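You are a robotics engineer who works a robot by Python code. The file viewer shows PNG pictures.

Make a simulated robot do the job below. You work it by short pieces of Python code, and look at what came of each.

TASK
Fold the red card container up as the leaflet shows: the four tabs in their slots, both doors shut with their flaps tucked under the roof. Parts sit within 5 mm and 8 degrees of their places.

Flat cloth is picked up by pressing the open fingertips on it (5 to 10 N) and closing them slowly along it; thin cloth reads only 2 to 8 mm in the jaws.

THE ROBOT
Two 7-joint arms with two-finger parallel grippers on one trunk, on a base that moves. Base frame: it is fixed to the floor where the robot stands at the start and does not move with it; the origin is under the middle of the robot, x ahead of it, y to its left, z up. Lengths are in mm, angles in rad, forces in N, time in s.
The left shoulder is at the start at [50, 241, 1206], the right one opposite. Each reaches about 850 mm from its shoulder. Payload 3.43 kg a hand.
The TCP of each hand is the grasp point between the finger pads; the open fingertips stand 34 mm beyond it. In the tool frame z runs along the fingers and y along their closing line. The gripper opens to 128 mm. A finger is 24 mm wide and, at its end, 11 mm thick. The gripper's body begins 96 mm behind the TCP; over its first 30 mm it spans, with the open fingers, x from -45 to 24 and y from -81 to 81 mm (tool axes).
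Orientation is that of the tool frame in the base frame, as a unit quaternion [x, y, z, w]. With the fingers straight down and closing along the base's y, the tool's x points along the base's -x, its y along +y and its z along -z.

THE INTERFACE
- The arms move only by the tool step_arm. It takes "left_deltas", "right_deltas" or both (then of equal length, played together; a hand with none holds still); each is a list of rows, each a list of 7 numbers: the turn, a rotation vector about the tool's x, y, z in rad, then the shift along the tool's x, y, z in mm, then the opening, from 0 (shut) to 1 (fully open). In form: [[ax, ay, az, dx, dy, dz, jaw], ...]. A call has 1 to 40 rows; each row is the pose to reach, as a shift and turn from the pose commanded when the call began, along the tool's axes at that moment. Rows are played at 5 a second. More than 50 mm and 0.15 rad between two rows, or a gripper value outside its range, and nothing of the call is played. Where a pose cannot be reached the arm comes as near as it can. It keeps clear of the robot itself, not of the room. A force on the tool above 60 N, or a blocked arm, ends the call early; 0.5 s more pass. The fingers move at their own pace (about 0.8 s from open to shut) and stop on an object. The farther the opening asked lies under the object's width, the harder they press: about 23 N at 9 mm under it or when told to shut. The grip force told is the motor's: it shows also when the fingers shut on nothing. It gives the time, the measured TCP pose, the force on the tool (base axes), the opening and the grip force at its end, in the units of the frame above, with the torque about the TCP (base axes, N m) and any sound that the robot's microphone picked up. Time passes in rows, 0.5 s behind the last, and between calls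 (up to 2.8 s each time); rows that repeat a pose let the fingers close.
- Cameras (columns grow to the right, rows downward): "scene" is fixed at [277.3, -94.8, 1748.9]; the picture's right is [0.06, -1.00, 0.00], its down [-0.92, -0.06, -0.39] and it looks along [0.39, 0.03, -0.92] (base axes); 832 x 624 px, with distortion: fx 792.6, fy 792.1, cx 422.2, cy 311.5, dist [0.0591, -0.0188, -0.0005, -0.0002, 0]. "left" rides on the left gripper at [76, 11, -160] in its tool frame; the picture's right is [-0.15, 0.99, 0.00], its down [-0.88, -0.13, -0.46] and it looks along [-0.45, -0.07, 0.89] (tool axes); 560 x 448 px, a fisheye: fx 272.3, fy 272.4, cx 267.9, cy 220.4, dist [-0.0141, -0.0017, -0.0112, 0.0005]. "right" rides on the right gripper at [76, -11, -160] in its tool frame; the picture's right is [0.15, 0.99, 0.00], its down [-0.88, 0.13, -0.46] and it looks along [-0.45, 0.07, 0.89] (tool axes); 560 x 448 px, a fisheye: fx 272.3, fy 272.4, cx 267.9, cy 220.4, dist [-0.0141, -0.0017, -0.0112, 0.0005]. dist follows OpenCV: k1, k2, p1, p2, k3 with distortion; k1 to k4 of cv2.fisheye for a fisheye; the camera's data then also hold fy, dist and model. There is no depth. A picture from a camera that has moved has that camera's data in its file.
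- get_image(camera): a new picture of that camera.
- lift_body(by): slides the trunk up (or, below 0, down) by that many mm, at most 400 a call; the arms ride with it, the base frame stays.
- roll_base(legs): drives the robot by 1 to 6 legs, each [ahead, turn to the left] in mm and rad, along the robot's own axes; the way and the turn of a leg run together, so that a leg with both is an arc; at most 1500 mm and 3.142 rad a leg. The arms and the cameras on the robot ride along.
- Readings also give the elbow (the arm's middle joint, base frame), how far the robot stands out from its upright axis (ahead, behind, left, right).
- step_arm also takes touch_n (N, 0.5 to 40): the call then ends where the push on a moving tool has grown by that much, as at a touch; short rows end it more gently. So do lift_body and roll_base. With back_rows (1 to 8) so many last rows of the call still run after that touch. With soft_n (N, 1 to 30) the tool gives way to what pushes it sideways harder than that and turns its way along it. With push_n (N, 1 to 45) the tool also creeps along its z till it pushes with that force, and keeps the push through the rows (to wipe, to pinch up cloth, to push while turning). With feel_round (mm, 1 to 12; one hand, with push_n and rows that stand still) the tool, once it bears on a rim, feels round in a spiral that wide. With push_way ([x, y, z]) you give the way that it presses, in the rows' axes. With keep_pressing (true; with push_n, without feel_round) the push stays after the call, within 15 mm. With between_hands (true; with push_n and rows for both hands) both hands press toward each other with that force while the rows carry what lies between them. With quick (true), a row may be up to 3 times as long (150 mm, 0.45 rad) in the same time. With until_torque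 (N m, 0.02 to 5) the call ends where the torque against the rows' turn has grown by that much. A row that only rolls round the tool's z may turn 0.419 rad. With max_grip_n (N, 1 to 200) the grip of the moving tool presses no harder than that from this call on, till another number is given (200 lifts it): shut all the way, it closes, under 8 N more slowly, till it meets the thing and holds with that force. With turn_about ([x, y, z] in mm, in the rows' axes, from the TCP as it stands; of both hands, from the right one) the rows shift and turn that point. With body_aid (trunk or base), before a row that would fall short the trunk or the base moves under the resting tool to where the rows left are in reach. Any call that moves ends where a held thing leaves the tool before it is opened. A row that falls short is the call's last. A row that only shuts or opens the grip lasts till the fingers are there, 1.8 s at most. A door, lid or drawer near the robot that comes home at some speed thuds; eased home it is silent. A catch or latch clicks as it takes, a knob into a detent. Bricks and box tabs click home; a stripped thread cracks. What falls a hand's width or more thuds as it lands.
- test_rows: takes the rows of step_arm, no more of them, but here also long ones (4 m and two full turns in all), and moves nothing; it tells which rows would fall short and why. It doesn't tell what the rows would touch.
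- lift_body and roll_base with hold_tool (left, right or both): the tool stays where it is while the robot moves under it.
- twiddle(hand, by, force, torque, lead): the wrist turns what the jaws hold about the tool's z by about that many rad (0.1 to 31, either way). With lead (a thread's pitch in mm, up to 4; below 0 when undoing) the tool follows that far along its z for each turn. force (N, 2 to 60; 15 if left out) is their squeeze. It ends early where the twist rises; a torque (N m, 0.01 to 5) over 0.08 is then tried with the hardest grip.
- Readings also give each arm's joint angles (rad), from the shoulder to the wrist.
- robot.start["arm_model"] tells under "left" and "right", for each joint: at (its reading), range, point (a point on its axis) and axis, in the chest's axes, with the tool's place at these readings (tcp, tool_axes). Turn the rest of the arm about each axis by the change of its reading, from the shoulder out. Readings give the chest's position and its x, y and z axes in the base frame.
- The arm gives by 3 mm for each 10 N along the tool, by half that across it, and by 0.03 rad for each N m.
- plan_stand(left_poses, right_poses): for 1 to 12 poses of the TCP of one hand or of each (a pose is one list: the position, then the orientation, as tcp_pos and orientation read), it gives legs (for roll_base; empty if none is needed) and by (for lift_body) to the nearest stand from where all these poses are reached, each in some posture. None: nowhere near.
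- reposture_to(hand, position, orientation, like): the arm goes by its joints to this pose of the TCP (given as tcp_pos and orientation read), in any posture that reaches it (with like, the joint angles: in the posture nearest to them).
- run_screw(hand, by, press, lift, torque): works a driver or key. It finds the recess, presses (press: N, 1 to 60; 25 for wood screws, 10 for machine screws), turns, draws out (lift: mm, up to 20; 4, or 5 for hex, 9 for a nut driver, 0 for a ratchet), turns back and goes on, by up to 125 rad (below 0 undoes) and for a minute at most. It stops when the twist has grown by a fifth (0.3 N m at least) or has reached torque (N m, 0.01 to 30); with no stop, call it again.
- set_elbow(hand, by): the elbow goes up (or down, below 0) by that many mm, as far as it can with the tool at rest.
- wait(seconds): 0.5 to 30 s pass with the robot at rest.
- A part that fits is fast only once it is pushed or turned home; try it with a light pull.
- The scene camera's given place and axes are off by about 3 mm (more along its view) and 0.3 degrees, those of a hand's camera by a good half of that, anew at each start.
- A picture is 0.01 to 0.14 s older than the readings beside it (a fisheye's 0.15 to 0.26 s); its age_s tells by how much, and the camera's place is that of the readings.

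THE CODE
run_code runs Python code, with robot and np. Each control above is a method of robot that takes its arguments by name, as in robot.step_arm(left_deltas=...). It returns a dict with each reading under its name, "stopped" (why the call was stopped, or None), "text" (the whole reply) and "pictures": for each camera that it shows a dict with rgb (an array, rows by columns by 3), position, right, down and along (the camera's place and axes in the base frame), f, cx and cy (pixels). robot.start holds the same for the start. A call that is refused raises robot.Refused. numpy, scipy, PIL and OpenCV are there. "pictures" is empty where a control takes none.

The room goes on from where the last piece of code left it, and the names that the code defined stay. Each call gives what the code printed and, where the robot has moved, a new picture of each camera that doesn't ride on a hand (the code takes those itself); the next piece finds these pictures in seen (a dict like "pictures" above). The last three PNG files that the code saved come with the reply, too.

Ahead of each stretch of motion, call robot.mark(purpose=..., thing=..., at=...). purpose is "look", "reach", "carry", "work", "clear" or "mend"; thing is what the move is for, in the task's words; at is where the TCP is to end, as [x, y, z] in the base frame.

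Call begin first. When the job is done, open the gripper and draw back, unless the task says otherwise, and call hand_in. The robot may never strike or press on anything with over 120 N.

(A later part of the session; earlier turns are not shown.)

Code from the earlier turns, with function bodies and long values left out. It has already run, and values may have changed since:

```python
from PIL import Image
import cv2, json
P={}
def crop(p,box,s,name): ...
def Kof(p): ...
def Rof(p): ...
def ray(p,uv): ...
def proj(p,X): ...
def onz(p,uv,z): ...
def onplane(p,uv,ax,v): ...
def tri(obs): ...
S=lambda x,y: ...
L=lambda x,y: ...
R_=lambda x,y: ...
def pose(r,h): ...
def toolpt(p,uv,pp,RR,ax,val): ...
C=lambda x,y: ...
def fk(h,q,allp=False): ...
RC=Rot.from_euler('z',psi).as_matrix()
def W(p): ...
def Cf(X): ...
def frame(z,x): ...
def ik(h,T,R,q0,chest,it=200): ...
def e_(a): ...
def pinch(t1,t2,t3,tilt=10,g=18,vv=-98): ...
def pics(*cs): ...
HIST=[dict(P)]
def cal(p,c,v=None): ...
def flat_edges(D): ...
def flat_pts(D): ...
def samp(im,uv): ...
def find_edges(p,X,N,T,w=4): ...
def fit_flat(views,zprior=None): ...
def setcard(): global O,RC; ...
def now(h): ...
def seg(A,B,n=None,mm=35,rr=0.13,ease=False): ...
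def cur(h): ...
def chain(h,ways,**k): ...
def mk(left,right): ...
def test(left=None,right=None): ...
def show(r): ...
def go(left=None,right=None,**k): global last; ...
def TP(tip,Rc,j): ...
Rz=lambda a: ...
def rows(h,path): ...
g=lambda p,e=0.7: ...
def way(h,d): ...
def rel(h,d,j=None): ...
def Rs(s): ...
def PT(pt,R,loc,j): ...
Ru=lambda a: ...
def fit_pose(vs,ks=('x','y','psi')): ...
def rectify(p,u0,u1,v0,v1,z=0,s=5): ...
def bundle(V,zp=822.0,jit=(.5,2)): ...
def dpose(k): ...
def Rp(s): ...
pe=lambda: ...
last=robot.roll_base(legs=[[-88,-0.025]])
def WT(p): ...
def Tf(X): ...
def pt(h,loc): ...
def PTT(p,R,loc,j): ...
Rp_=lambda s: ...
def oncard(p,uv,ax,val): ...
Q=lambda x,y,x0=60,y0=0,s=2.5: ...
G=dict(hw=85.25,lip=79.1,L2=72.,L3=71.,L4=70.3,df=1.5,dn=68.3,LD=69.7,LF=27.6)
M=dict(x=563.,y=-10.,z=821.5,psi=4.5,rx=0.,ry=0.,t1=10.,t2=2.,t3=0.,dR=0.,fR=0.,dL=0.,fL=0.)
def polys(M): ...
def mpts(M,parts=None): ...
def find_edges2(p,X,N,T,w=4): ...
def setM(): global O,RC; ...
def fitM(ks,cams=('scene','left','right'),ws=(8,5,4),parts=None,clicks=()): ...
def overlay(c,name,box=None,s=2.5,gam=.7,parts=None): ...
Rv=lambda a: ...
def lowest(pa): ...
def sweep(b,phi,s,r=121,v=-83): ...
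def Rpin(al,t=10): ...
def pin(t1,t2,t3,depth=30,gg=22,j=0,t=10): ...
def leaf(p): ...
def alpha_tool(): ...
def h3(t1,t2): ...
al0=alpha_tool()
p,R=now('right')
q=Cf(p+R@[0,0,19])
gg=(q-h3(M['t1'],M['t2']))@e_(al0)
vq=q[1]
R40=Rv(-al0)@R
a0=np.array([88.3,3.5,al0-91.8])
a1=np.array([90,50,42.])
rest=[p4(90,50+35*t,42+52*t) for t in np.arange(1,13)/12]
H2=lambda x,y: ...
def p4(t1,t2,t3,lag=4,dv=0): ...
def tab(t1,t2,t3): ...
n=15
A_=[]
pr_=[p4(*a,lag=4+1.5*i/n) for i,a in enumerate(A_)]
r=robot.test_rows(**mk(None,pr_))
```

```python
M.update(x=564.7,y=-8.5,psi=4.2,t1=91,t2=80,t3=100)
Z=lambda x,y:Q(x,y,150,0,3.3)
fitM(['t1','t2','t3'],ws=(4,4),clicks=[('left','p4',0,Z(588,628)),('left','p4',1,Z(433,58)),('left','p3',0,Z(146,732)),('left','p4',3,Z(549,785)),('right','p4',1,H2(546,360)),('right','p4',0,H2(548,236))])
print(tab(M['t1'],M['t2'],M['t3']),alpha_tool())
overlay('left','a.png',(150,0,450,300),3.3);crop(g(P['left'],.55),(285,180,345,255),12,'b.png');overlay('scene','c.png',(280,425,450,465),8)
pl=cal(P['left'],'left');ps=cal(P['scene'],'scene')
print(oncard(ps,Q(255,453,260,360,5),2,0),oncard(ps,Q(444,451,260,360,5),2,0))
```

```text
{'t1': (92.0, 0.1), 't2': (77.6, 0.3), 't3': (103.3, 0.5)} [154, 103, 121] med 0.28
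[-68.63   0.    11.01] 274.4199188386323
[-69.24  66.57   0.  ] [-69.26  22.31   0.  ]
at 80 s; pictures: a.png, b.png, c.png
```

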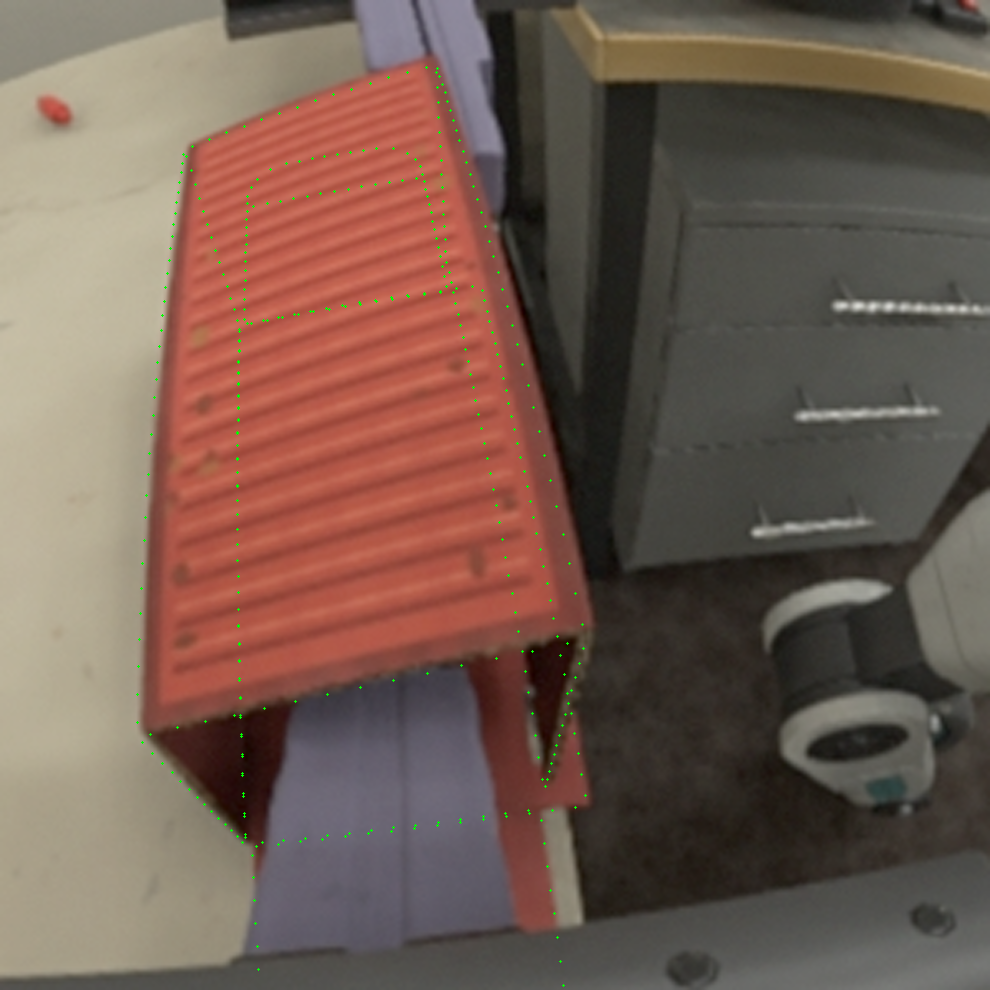

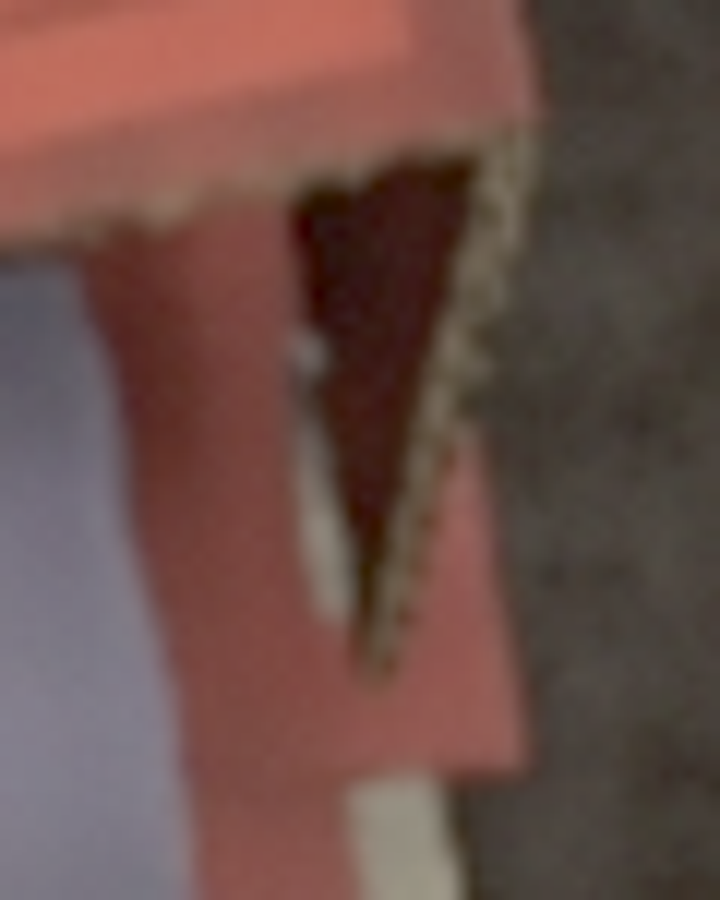

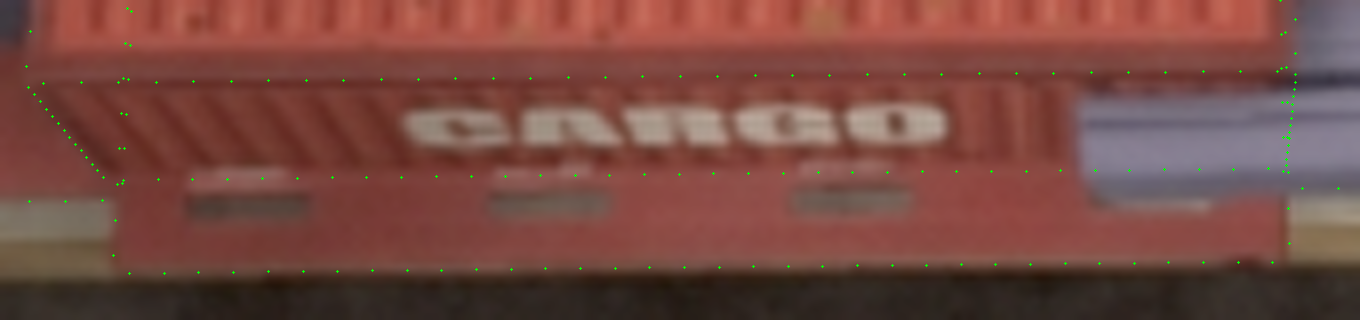

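```python
def about(h,c,dR,d,j=None):
    p,R,jj=cur(h);c=W(c);return (c+dR@(p-c)+RC@np.array(d,float),dR@R,jj if j is None else j)
B=about('right',[-68.8,-70,11],Rv(-1.5),[-0.7,-0.7,-8.5])
robot.mark(purpose='work',thing='put the four tabs in their slots',at=(B[0]+[0,0,-4]).tolist())
go(right=chain('right',[B],n=4)+[B]);pics()
M.update(t1=91,t2=86,t3=94);fitM(['t1','t2','t3'],ws=(4,4));print(tab(M['t1'],M['t2'],M['t3']),alpha_tool())
overlay('left','a.png',(150,0,450,300),3.3);crop(g(P['left'],.55),(285,180,345,255),12,'b.png');crop(g(P['scene']),(280,425,450,465),8,'c.png')
```

```text
t 81.5 stopped None chest [91.3, 1.6, 1105.7] []
  left tcp [-39.01  70.95  31.8 ] tip [-38.46  45.49   9.27] F [-0.64 -0.55 21.6 ] M [-0.41  0.02  0.03] w 0.0 18.1 q [ 1.11  0.96 -1.33  1.98 -1.39  0.81 -0.69]
  right tcp [-70.17 -91.21  54.2 ] tip [-69.95 -57.54  49.46] F [-0.5   1.34  0.3 ] M [-0.03  0.01  0.  ] w 1.1 22.5 q [ 0.41  0.76 -0.56  1.67 -0.9   1.22 -1.5 ]
{'t1': (90.9, 0.1), 't2': (85.9, 0.6), 't3': (96.8, 1.1)} [159, 97, 137] med 0.37
[-67.44   0.     2.3 ] 272.8095726712111
at 82 s; pictures: scene, a.png, b.png, c.png
```

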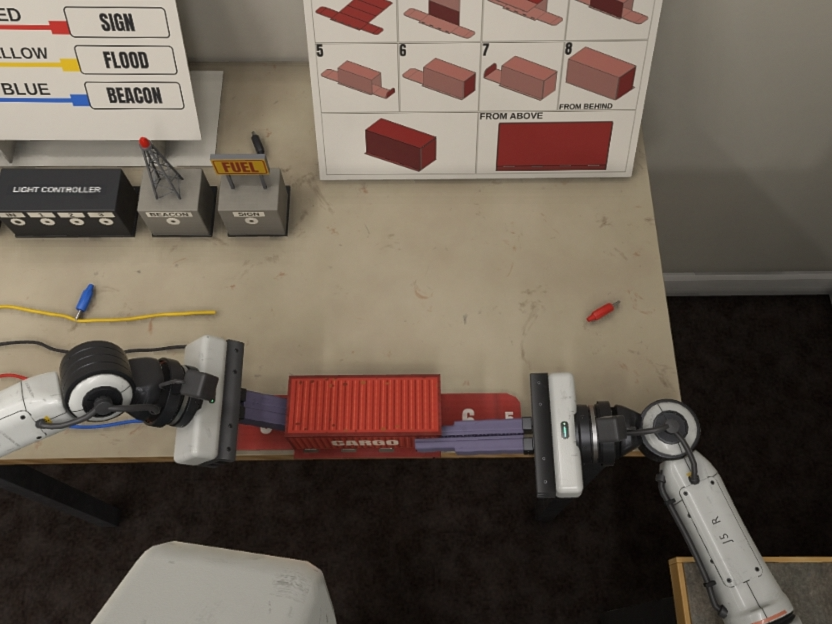

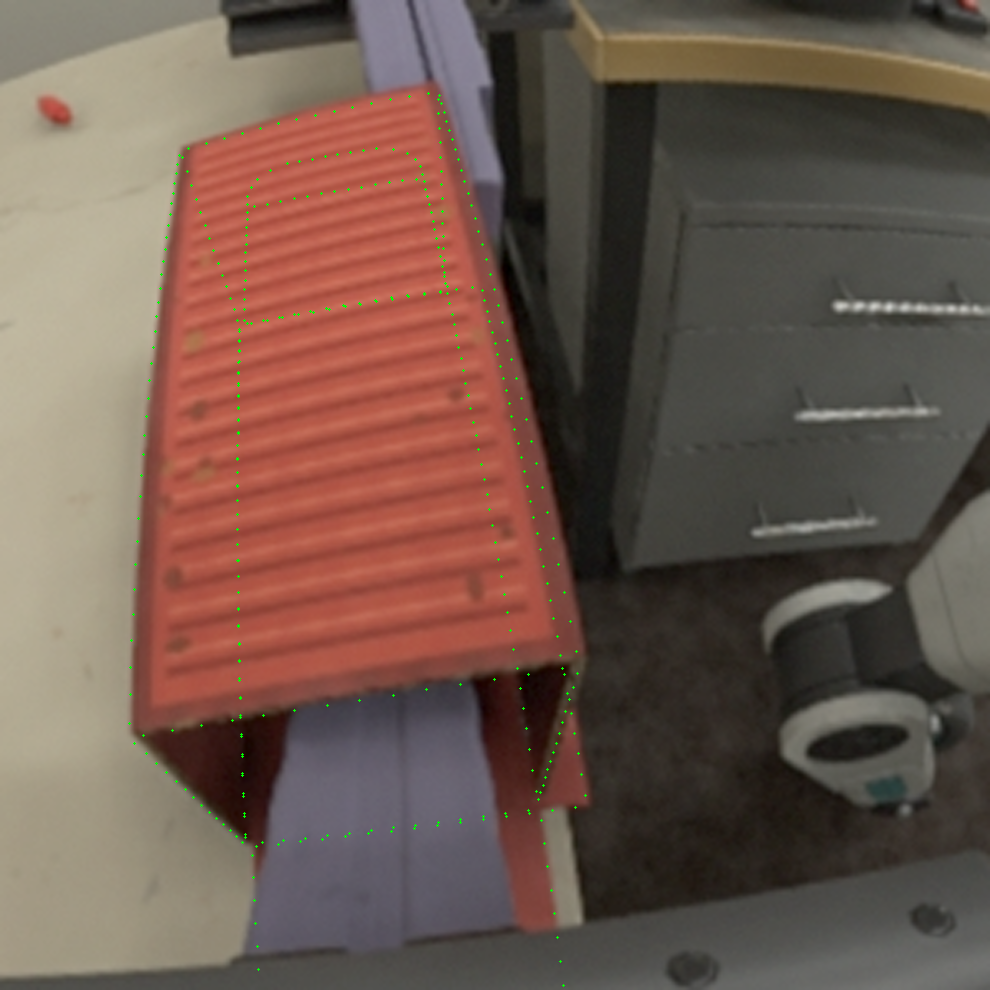

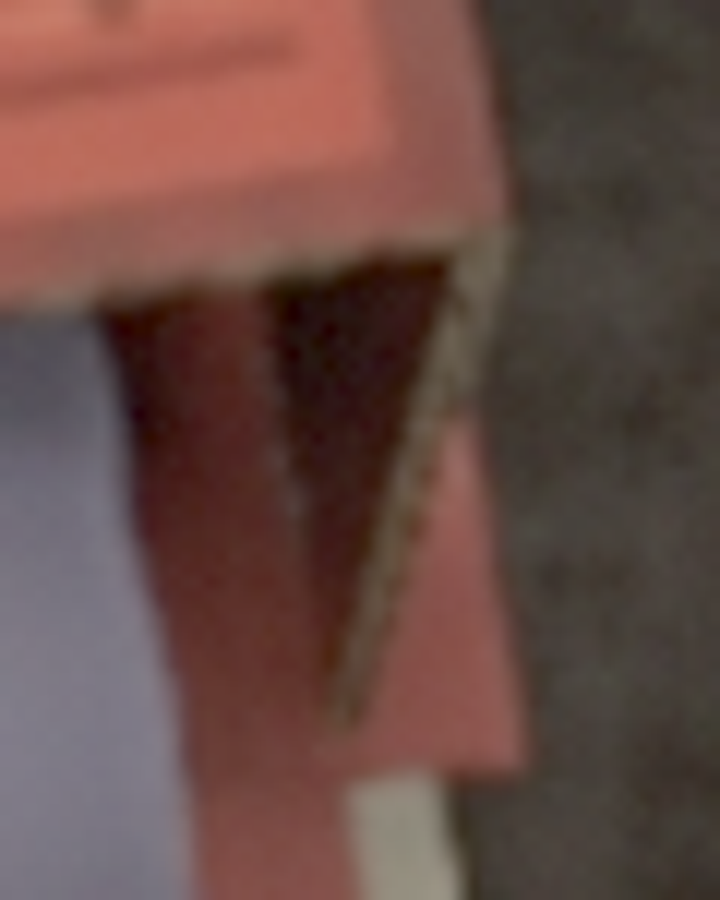

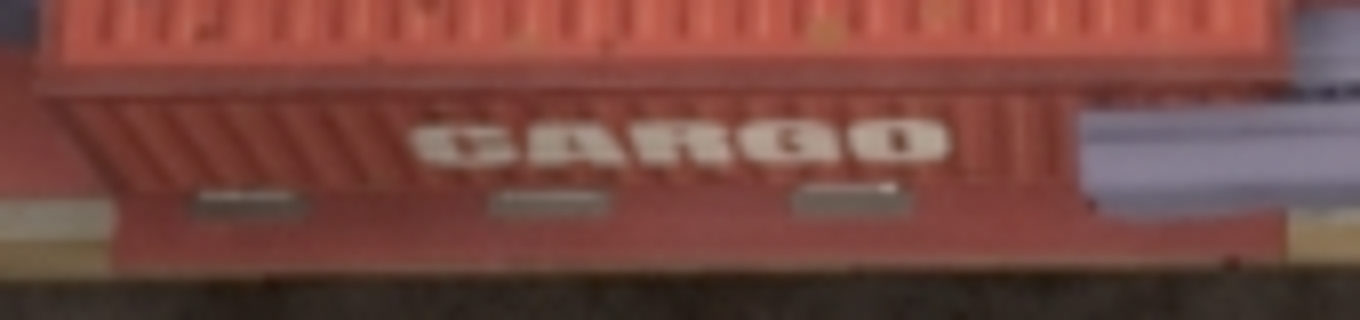

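```python
A=about('right',[-70,-70,52],Rv(-1.0),[-0.5,0,-0.8]);B=(A[0]+[0,0,-6],A[1],0)
go(right=chain('right',[A],n=2)+seg(A,B,n=6)+[B],touch_n=9);pics();print(last['text'][-400:])
M.update(t1=91,t2=88,t3=92);fitM(['t1','t2','t3'],ws=(4,4));print(tab(M['t1'],M['t2'],M['t3']),alpha_tool())
overlay('left','a.png',(150,0,450,300),3.3);crop(g(P['left'],.55),(285,180,345,255),12,'b.png');crop(g(P['scene']),(280,425,450,465),8,'c.png')
```

```text
t 83.5 stopped None chest [90.7, 0.5, 1106.3] []
  left tcp [-39.21  70.96  31.9 ] tip [-38.59  45.49   9.39] F [ 1.06  0.72 21.6 ] M [-0.34 -0.02  0.01] w 0.0 18.8 q [ 1.11  0.96 -1.34  1.98 -1.39  0.81 -0.69]
  right tcp [-69.62 -90.54  51.  ] tip [-69.43 -56.88  46.27] F [-2.26 -0.74  9.2 ] M [-0.17  0.09  0.03] w 1.1 23.3 q [ 0.41  0.76 -0.56  1.66 -0.9   1.22 -1.49]
 [0.41, 0.761, -0.56, 1.655, -0.895, 1.218, -1.491]
right_elbow: [238.5, -449.6, 900.3]
right joints allow a turn about the tool's z of: [5.411, -1.571]
trunk travel left (down, up): [-277.0, 124.0]
robot x, y, heading: [93.5, 4.8, -0.023]
stands out: [490.0, 280.0, 550.0, 521.0]
chest position: [90.7, 0.5, 1106.3]
chest axes: [[0.9997, -0.0232, 0.0022], [0.0232, 0.9997, 0.0], [-0.0022, 0.0, 1.0]]
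{'t1': (90.9, 0.1), 't2': (89.7, 0.7), 't3': (91.8, 1.0)} [159, 114, 153] med 0.35
[-69.03   0.    -2.55] 272.1177347250458
at 84 s; pictures: scene, a.png, b.png, c.png
```

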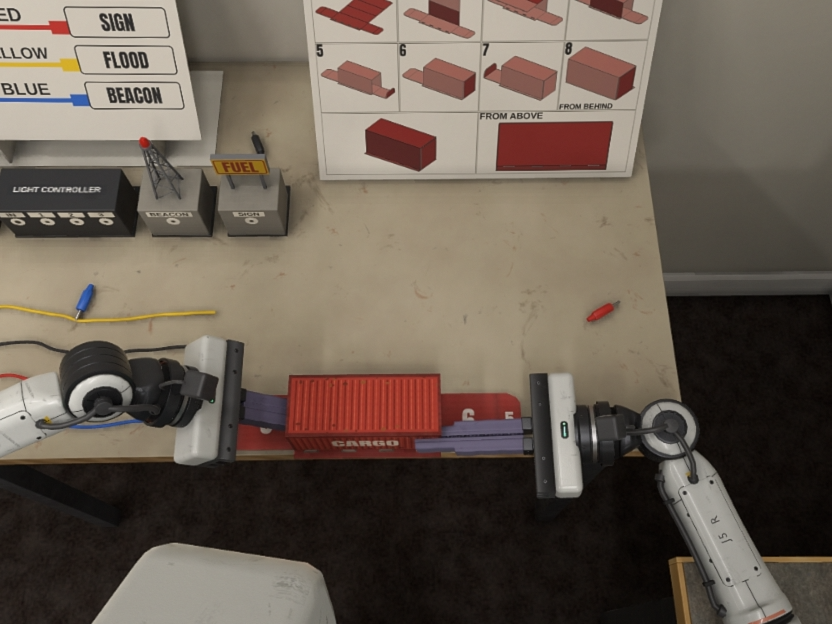

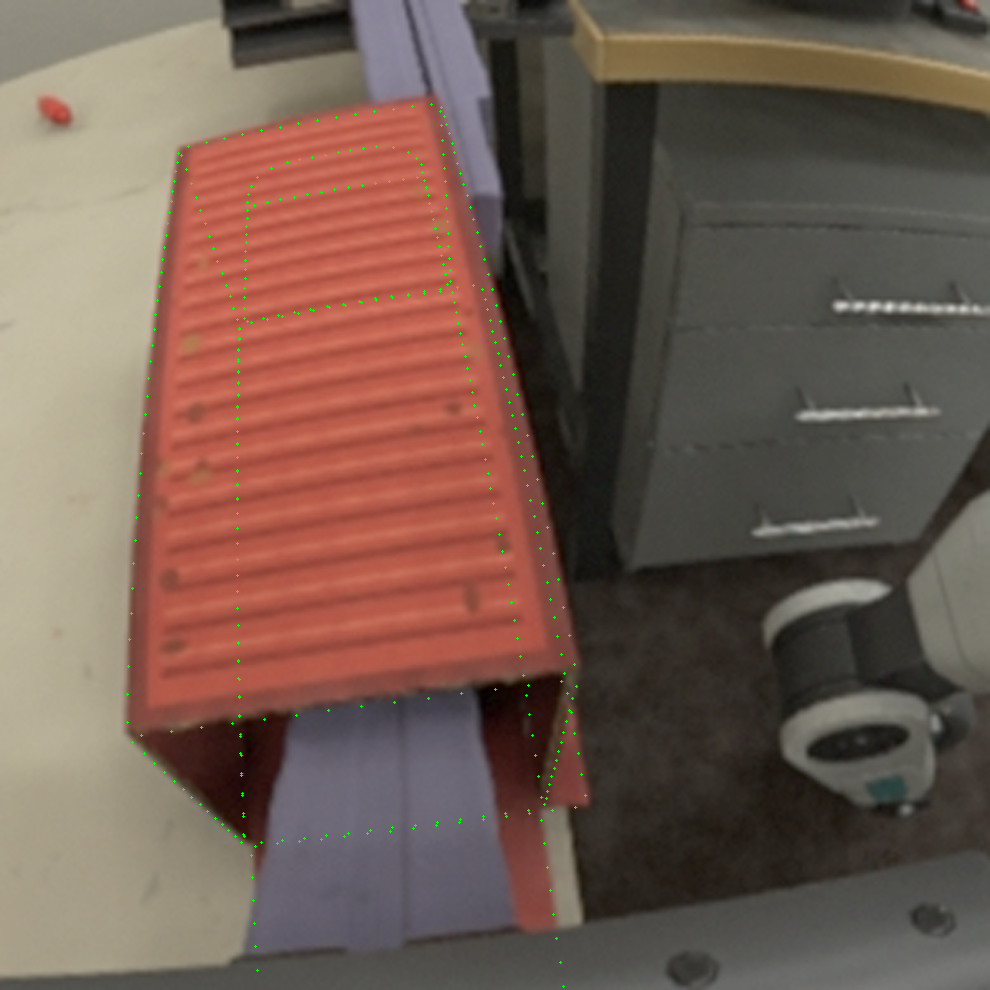

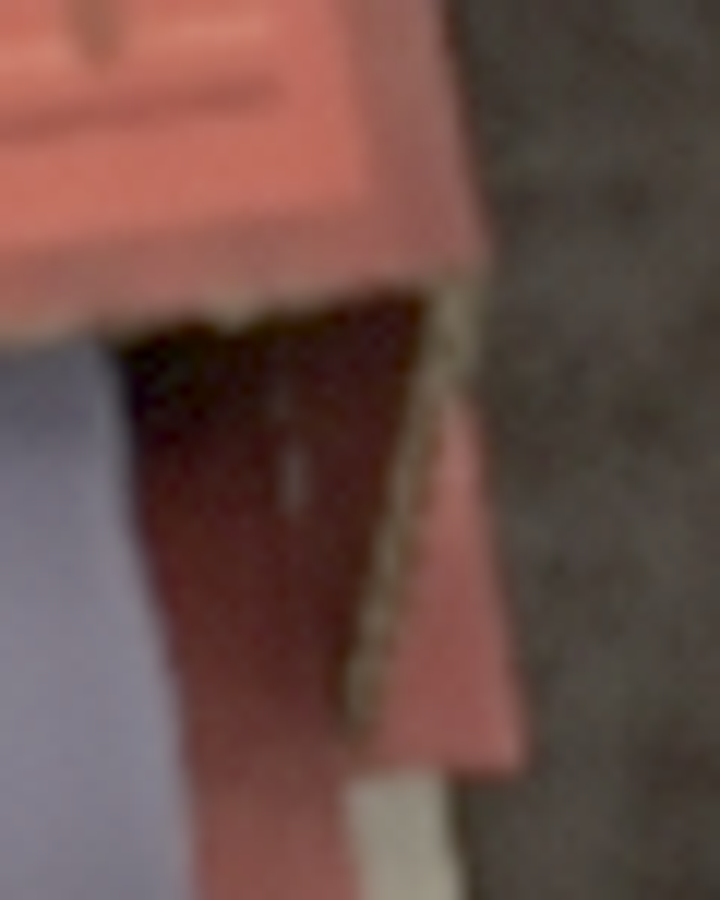

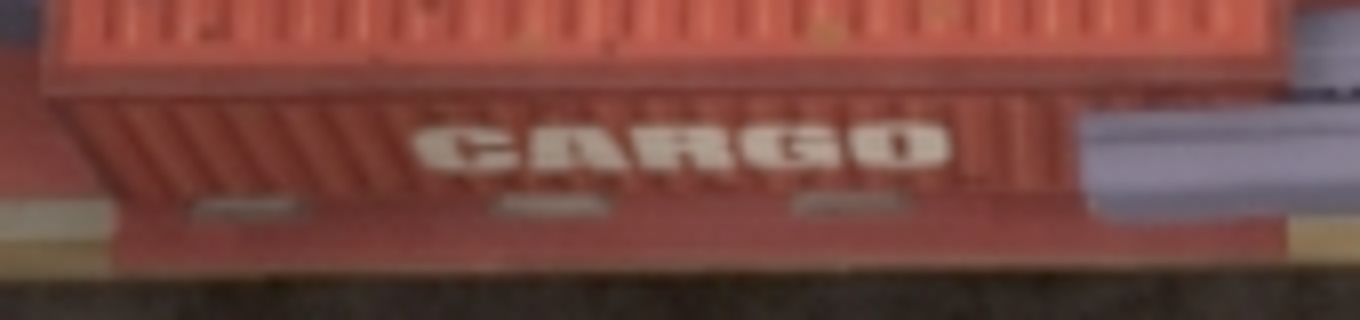

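```python
go(right=[cur('right')]*6,push_n=18,push_way=way('right',[0,0,-1]));pics();print(last.keys())
fitM(['t1','t2','t3'],ws=(4,4));print(tab(M['t1'],M['t2'],M['t3']),alpha_tool())
crop(g(P['left'],.55),(285,180,345,255),12,'b.png');crop(g(P['scene']),(280,425,450,465),8,'c.png')
```

```text
t 84.9 stopped None chest [90.2, 0.6, 1106.2] []
  left tcp [-41.11  69.7   31.7 ] tip [-40.47  44.24   9.17] F [ 0.93 -0.97 21.1 ] M [-0.4  -0.01  0.01] w 0.0 18.0 q [ 1.11  0.96 -1.34  1.98 -1.39  0.81 -0.69]
  right tcp [-69.62 -90.54  50.6 ] tip [-69.53 -56.83  46.18] F [-1.32 -0.2  18.  ] M [0.04 0.1  0.01] w 1.1 22.7 q [ 0.41  0.76 -0.56  1.65 -0.89  1.22 -1.5 ]
dict_keys(['stopped', 'text', 'time_s', 'left_tcp_pos', 'left_orientation', 'left_contact_force', 'left_mean force', 'left_still pressing with', 'left_wrist_torque', 'left_gripper_width', 'left_grip_force', 'left_joint angles', 'left_elbow', 'right_tcp_pos', 'right_orientation', 'right_contact_force', 'right_mean force', 'right_wrist_torque', 'right_gripper_width', 'right_grip_force', 'right_joint angles', 'right_elbow', "right joints allow a turn about the tool's z of", 'trunk travel left (down, up)', 'robot x, y, heading', 'stands out', 'chest position', 'chest axes', 'pictures'])
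{'t1': (91.0, 0.1), 't2': (90.0, 0.7), 't3': (93.3, 1.1)} [160, 122, 152] med 0.39
[-66.67   0.    -2.82] 272.20381439539756
at 85 s; pictures: scene, b.png, c.png
```

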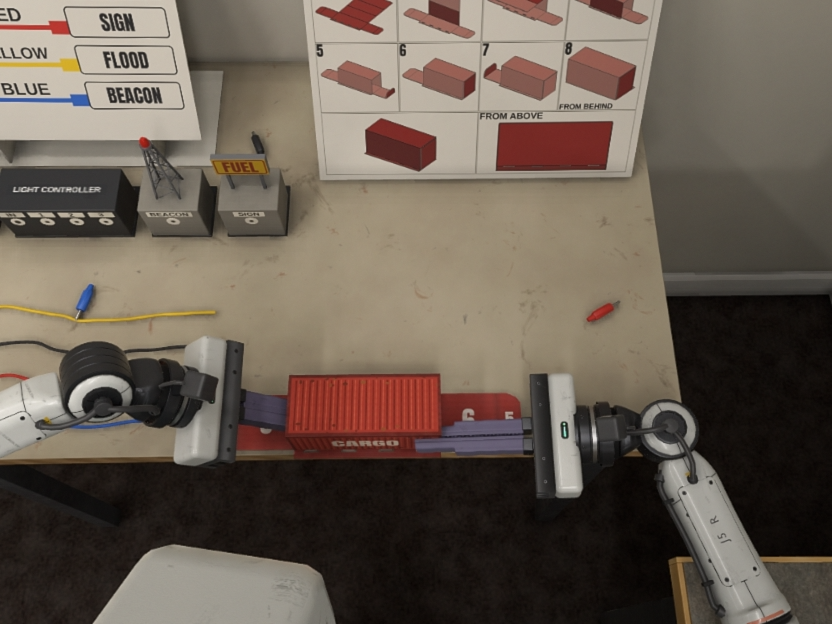

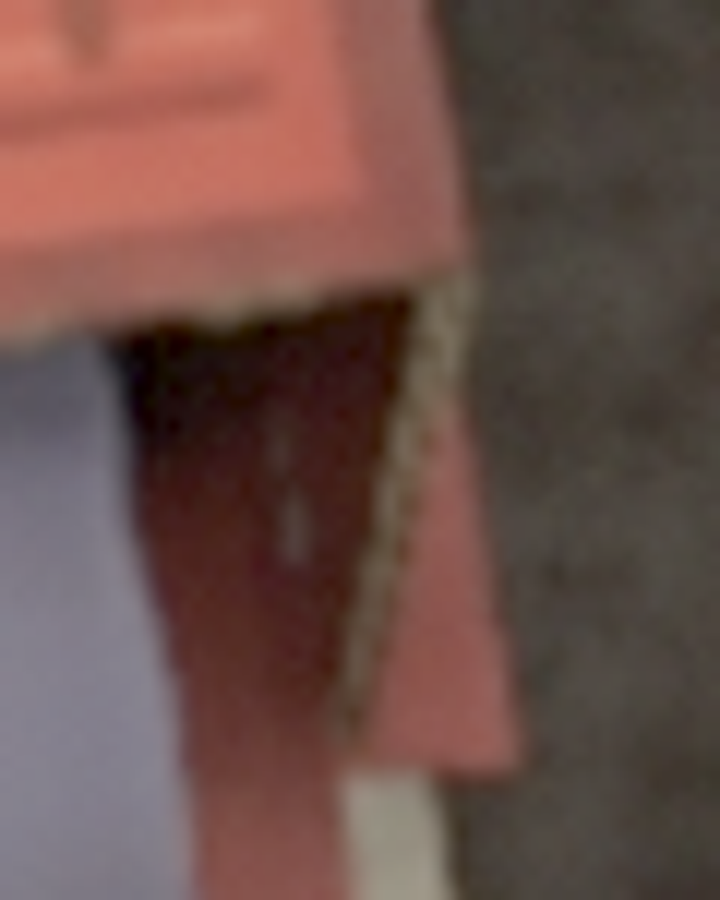

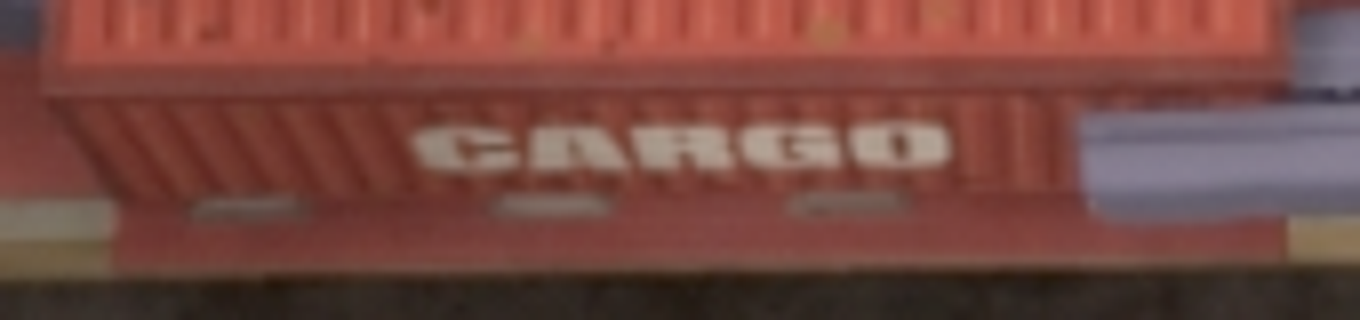

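```python
pressed=dict(P)
B=rel('right',[0,0,7.5])
go(right=chain('right',[B],n=5)+[B,B]);pics();print(last['text'])
crop(g(P['left'],.55),(285,180,345,255),12,'b.png');crop(g(P['scene']),(280,425,450,465),8,'c.png');crop(g(P['right']),(220,100,400,300),5,'a.png')
```

```text
t 86.4 stopped None chest [91.0, 0.4, 1106.1] []
  left tcp [-40.91  69.68  31.7 ] tip [-40.35  44.23   9.17] F [-0.51 -0.06 20.6 ] M [-0.37  0.02  0.02] w 0.0 17.8 q [ 1.11  0.96 -1.33  1.98 -1.38  0.81 -0.69]
  right tcp [-69.52 -90.55  50.6 ] tip [-69.34 -56.84  46.21] F [0.84 0.54 3.6 ] M [0.28 0.01 0.03] w 1.1 23.1 q [ 0.41  0.76 -0.56  1.65 -0.89  1.22 -1.5 ]
time_s: 86.4
left_tcp_pos: [518.8, 58.0, 853.2]
left_orientation: [0.668, -0.621, 0.307, 0.273]
left_contact_force: [-0.5, -0.1, 20.6]
left_mean force: [-0.15, 0.14, 21.54]
left_still pressing with: 22
left_wrist_torque: [-0.37, -0.01, 0.02]
left_gripper_width: 0.0
left_grip_force: 17.8
left_joint angles: [1.112, 0.96, -1.335, 1.976, -1.384, 0.808, -0.686]
left_elbow: [329.0, 479.3, 1021.9]
right_tcp_pos: [502.0, -103.9, 872.1]
right_orientation: [0.503, 0.558, 0.459, -0.474]
right_contact_force: [0.8, 0.6, 3.6]
right_mean force: [-0.3, 0.52, 3.24]
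right_wrist_torque: [0.28, 0.03, 0.03]
right_gripper_width: 1.1
right_grip_force: 23.1
right_joint angles: [0.405, 0.757, -0.557, 1.649, -0.888, 1.222, -1.497]
right_elbow: [241.4, -447.8, 897.5]
right joints allow a turn about the tool's z of: [5.411, -1.571]
trunk travel left (down, up): [-277.0, 124.0]
robot x, y, heading: [93.5, 4.8, -0.023]
stands out: [490.0, 280.0, 550.0, 520.0]
chest position: [91.0, 0.4, 1106.1]
chest axes: [[0.9997, -0.0231, 0.0018], [0.0231, 0.9997, 0.0001], [-0.0018, -0.0001, 1.0]]
at 86 s; pictures: scene, b.png, c.png, a.png
```

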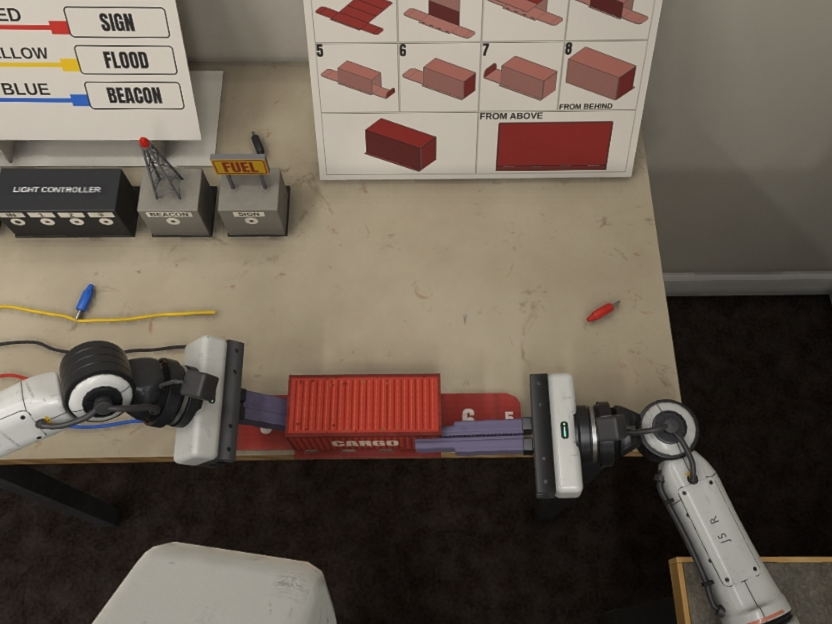

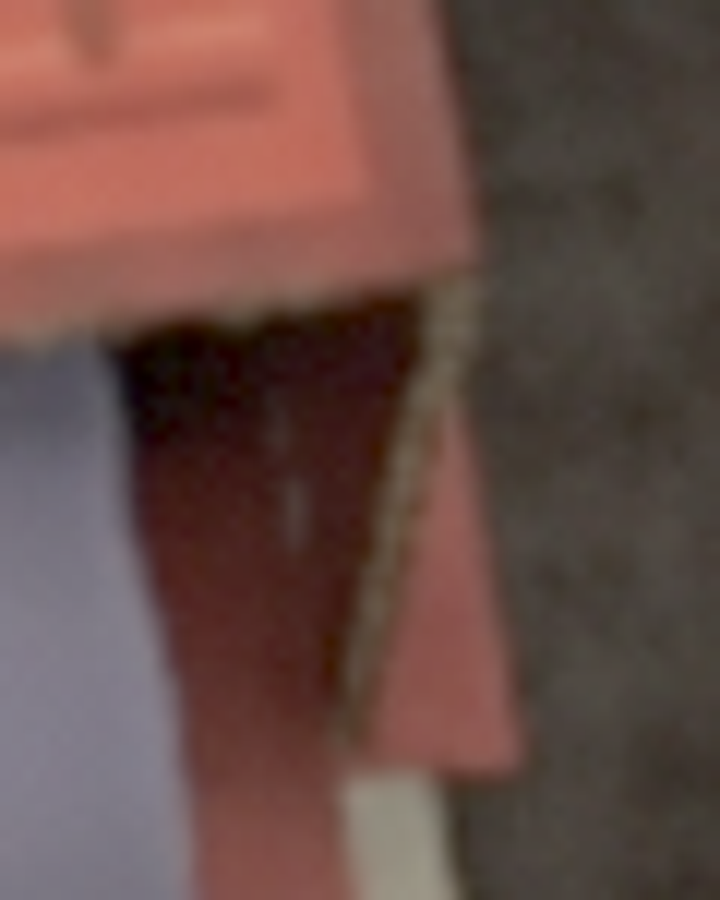

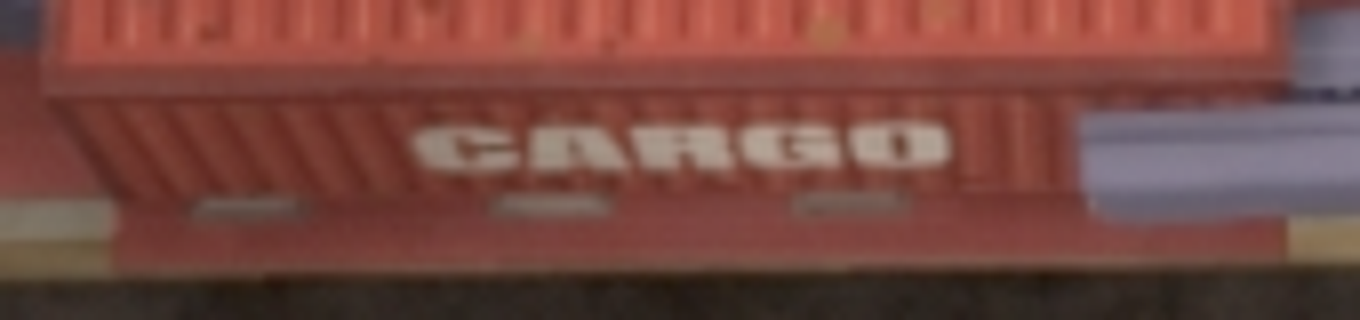

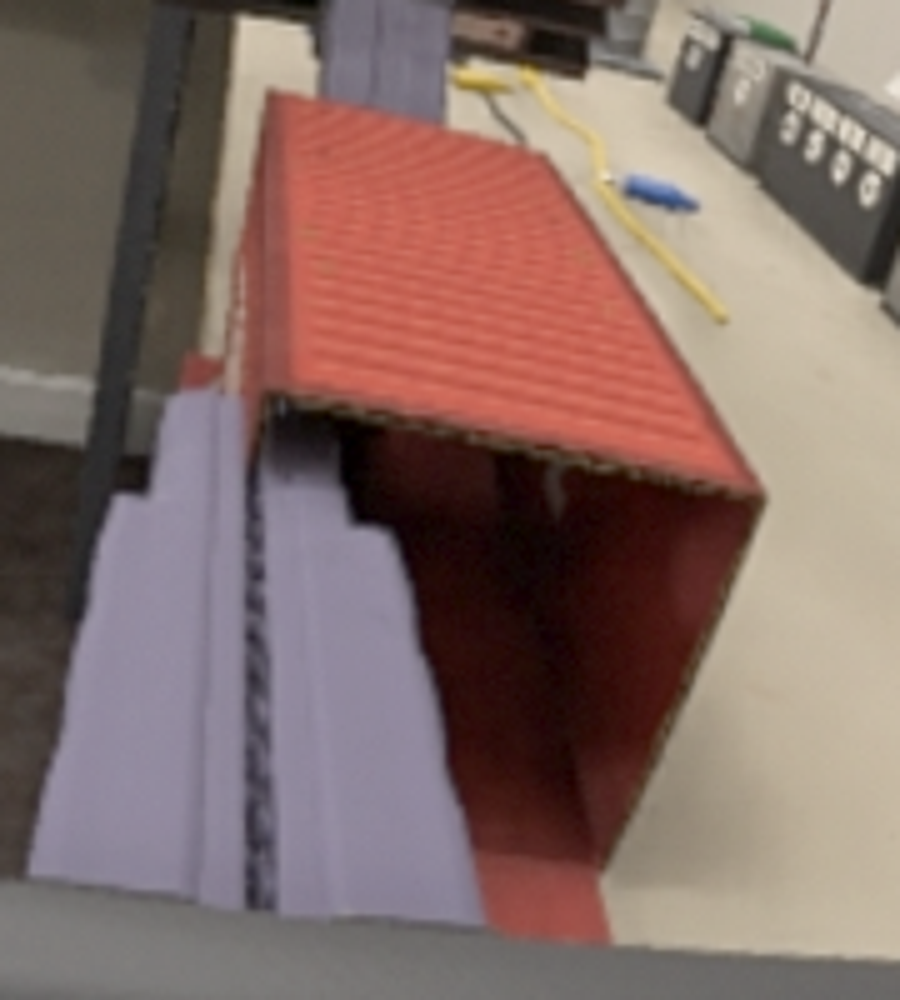

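```python
B=rel('right',[0,0,4])
go(right=chain('right',[B],n=3)+[B,B]);pics();print(last['right_mean force'],last['left_mean force'])
crop(g(P['left'],.55),(285,180,345,255),12,'b.png');crop(g(P['scene']),(280,425,450,465),8,'c.png');crop(g(P['right']),(220,100,400,300),5,'a.png')
```

```text
t 87.5 stopped None chest [91.2, 0.3, 1106.2] []
  left tcp [-40.81  69.58  31.7 ] tip [-40.39  44.12   9.17] F [ 0.18  1.09 22.  ] M [-0.35  0.01 -0.01] w 0.0 18.4 q [ 1.11  0.96 -1.33  1.98 -1.38  0.81 -0.69]
  right tcp [-70.5  -91.68  52.6 ] tip [-70.39 -57.97  48.21] F [-0.65 -0.65 -0.8 ] M [0.34 0.03 0.  ] w 1.1 22.9 q [ 0.41  0.76 -0.56  1.66 -0.89  1.22 -1.49]
[-0.03, 0.24, -0.08] [0.09, 0.65, 21.66]
at 88 s; pictures: scene, b.png, c.png, a.png
```

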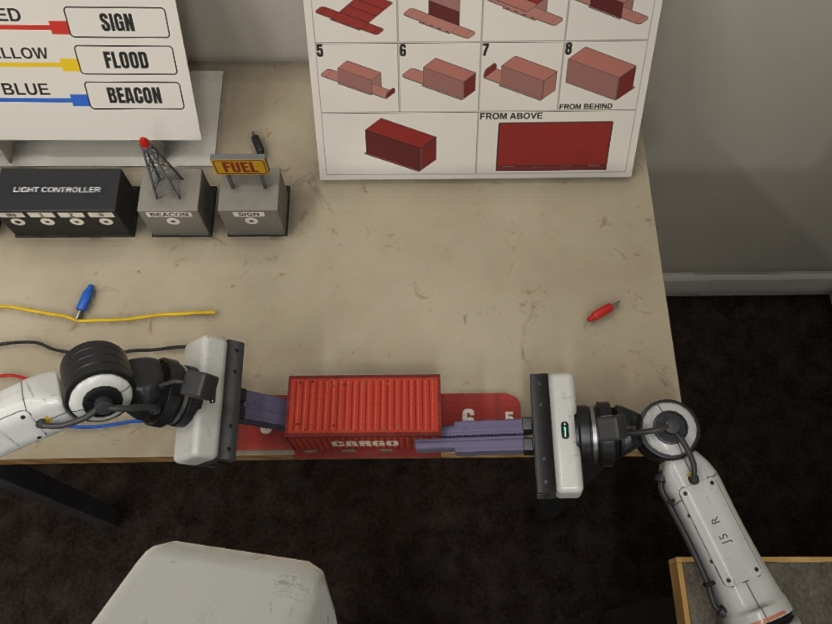

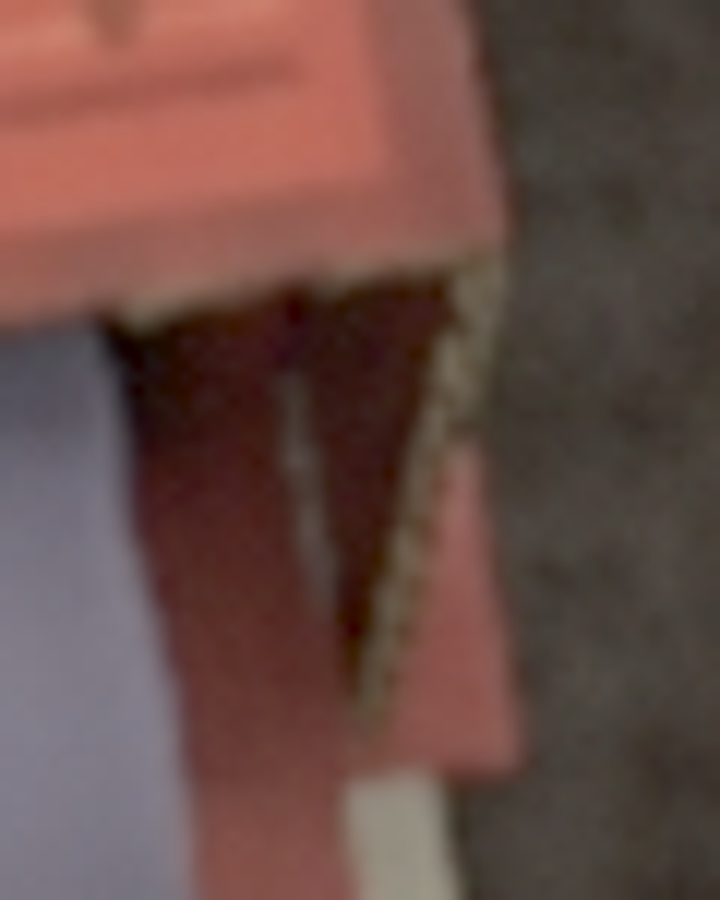

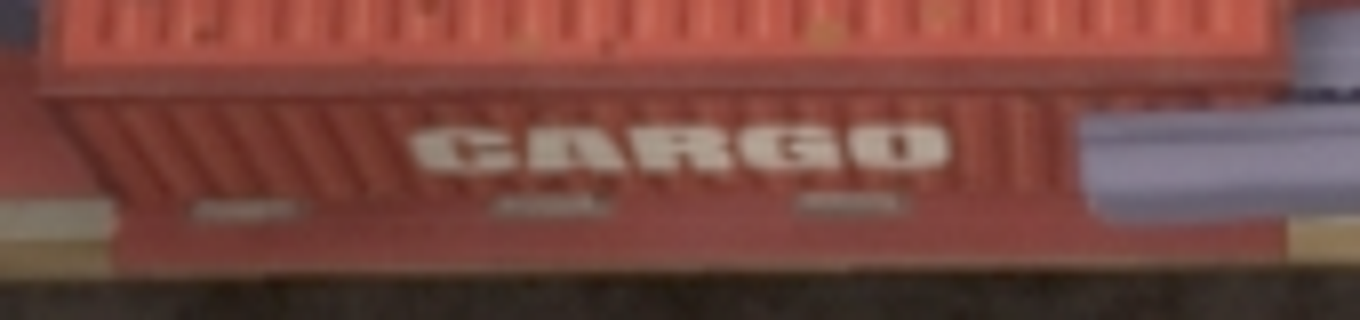

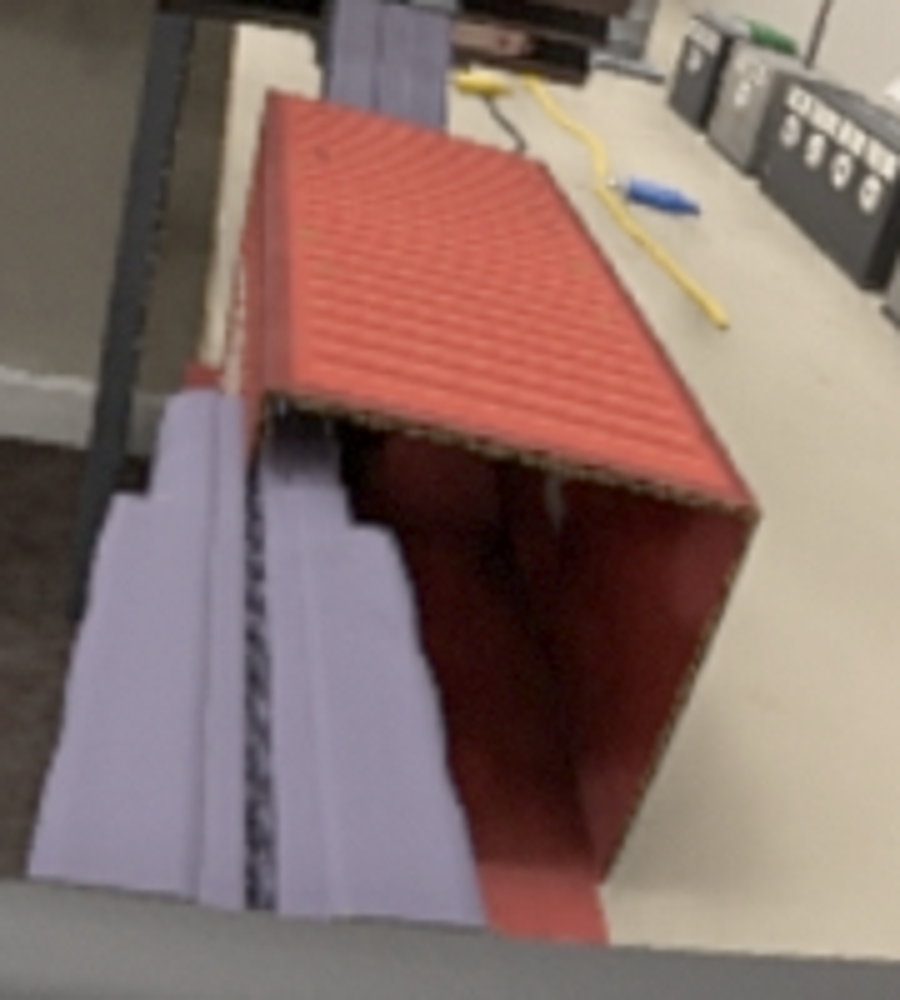

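```python
print(len(HIST))
ims=[]
for k in(-8,-6,-5,-4,-3,-1):
    im=rectify(cal(HIST[k]['left'],'left'),-84,-58,50,92,z=0.75,s=14)
    ims.append(np.rot90(((im/255.)**.5*255).astype(np.uint8)))
im=np.vstack([np.hstack(ims[:3]),np.hstack(ims[3:])]).copy()
for i in range(3):
    for u in(-68,-70,-72,-79):
        x=int(i*26*14+(-58-u)*14)
        for y in range(0,im.shape[0],40): cv2.line(im,(x,y),(x,y+3),(0,255,0),1)
Image.fromarray(im).save('a.png')
ims=[rectify(cal(HIST[k]['scene'],'scene'),-82,-60,-40,90,z=0.75,s=9) for k in(-8,-6,-5,-4,-1)]
Image.fromarray(((np.vstack(ims)/255.)**.6*255).astype(np.uint8)).save('b.png')
```

```text
29
at 88 s; pictures: a.png, b.png
```

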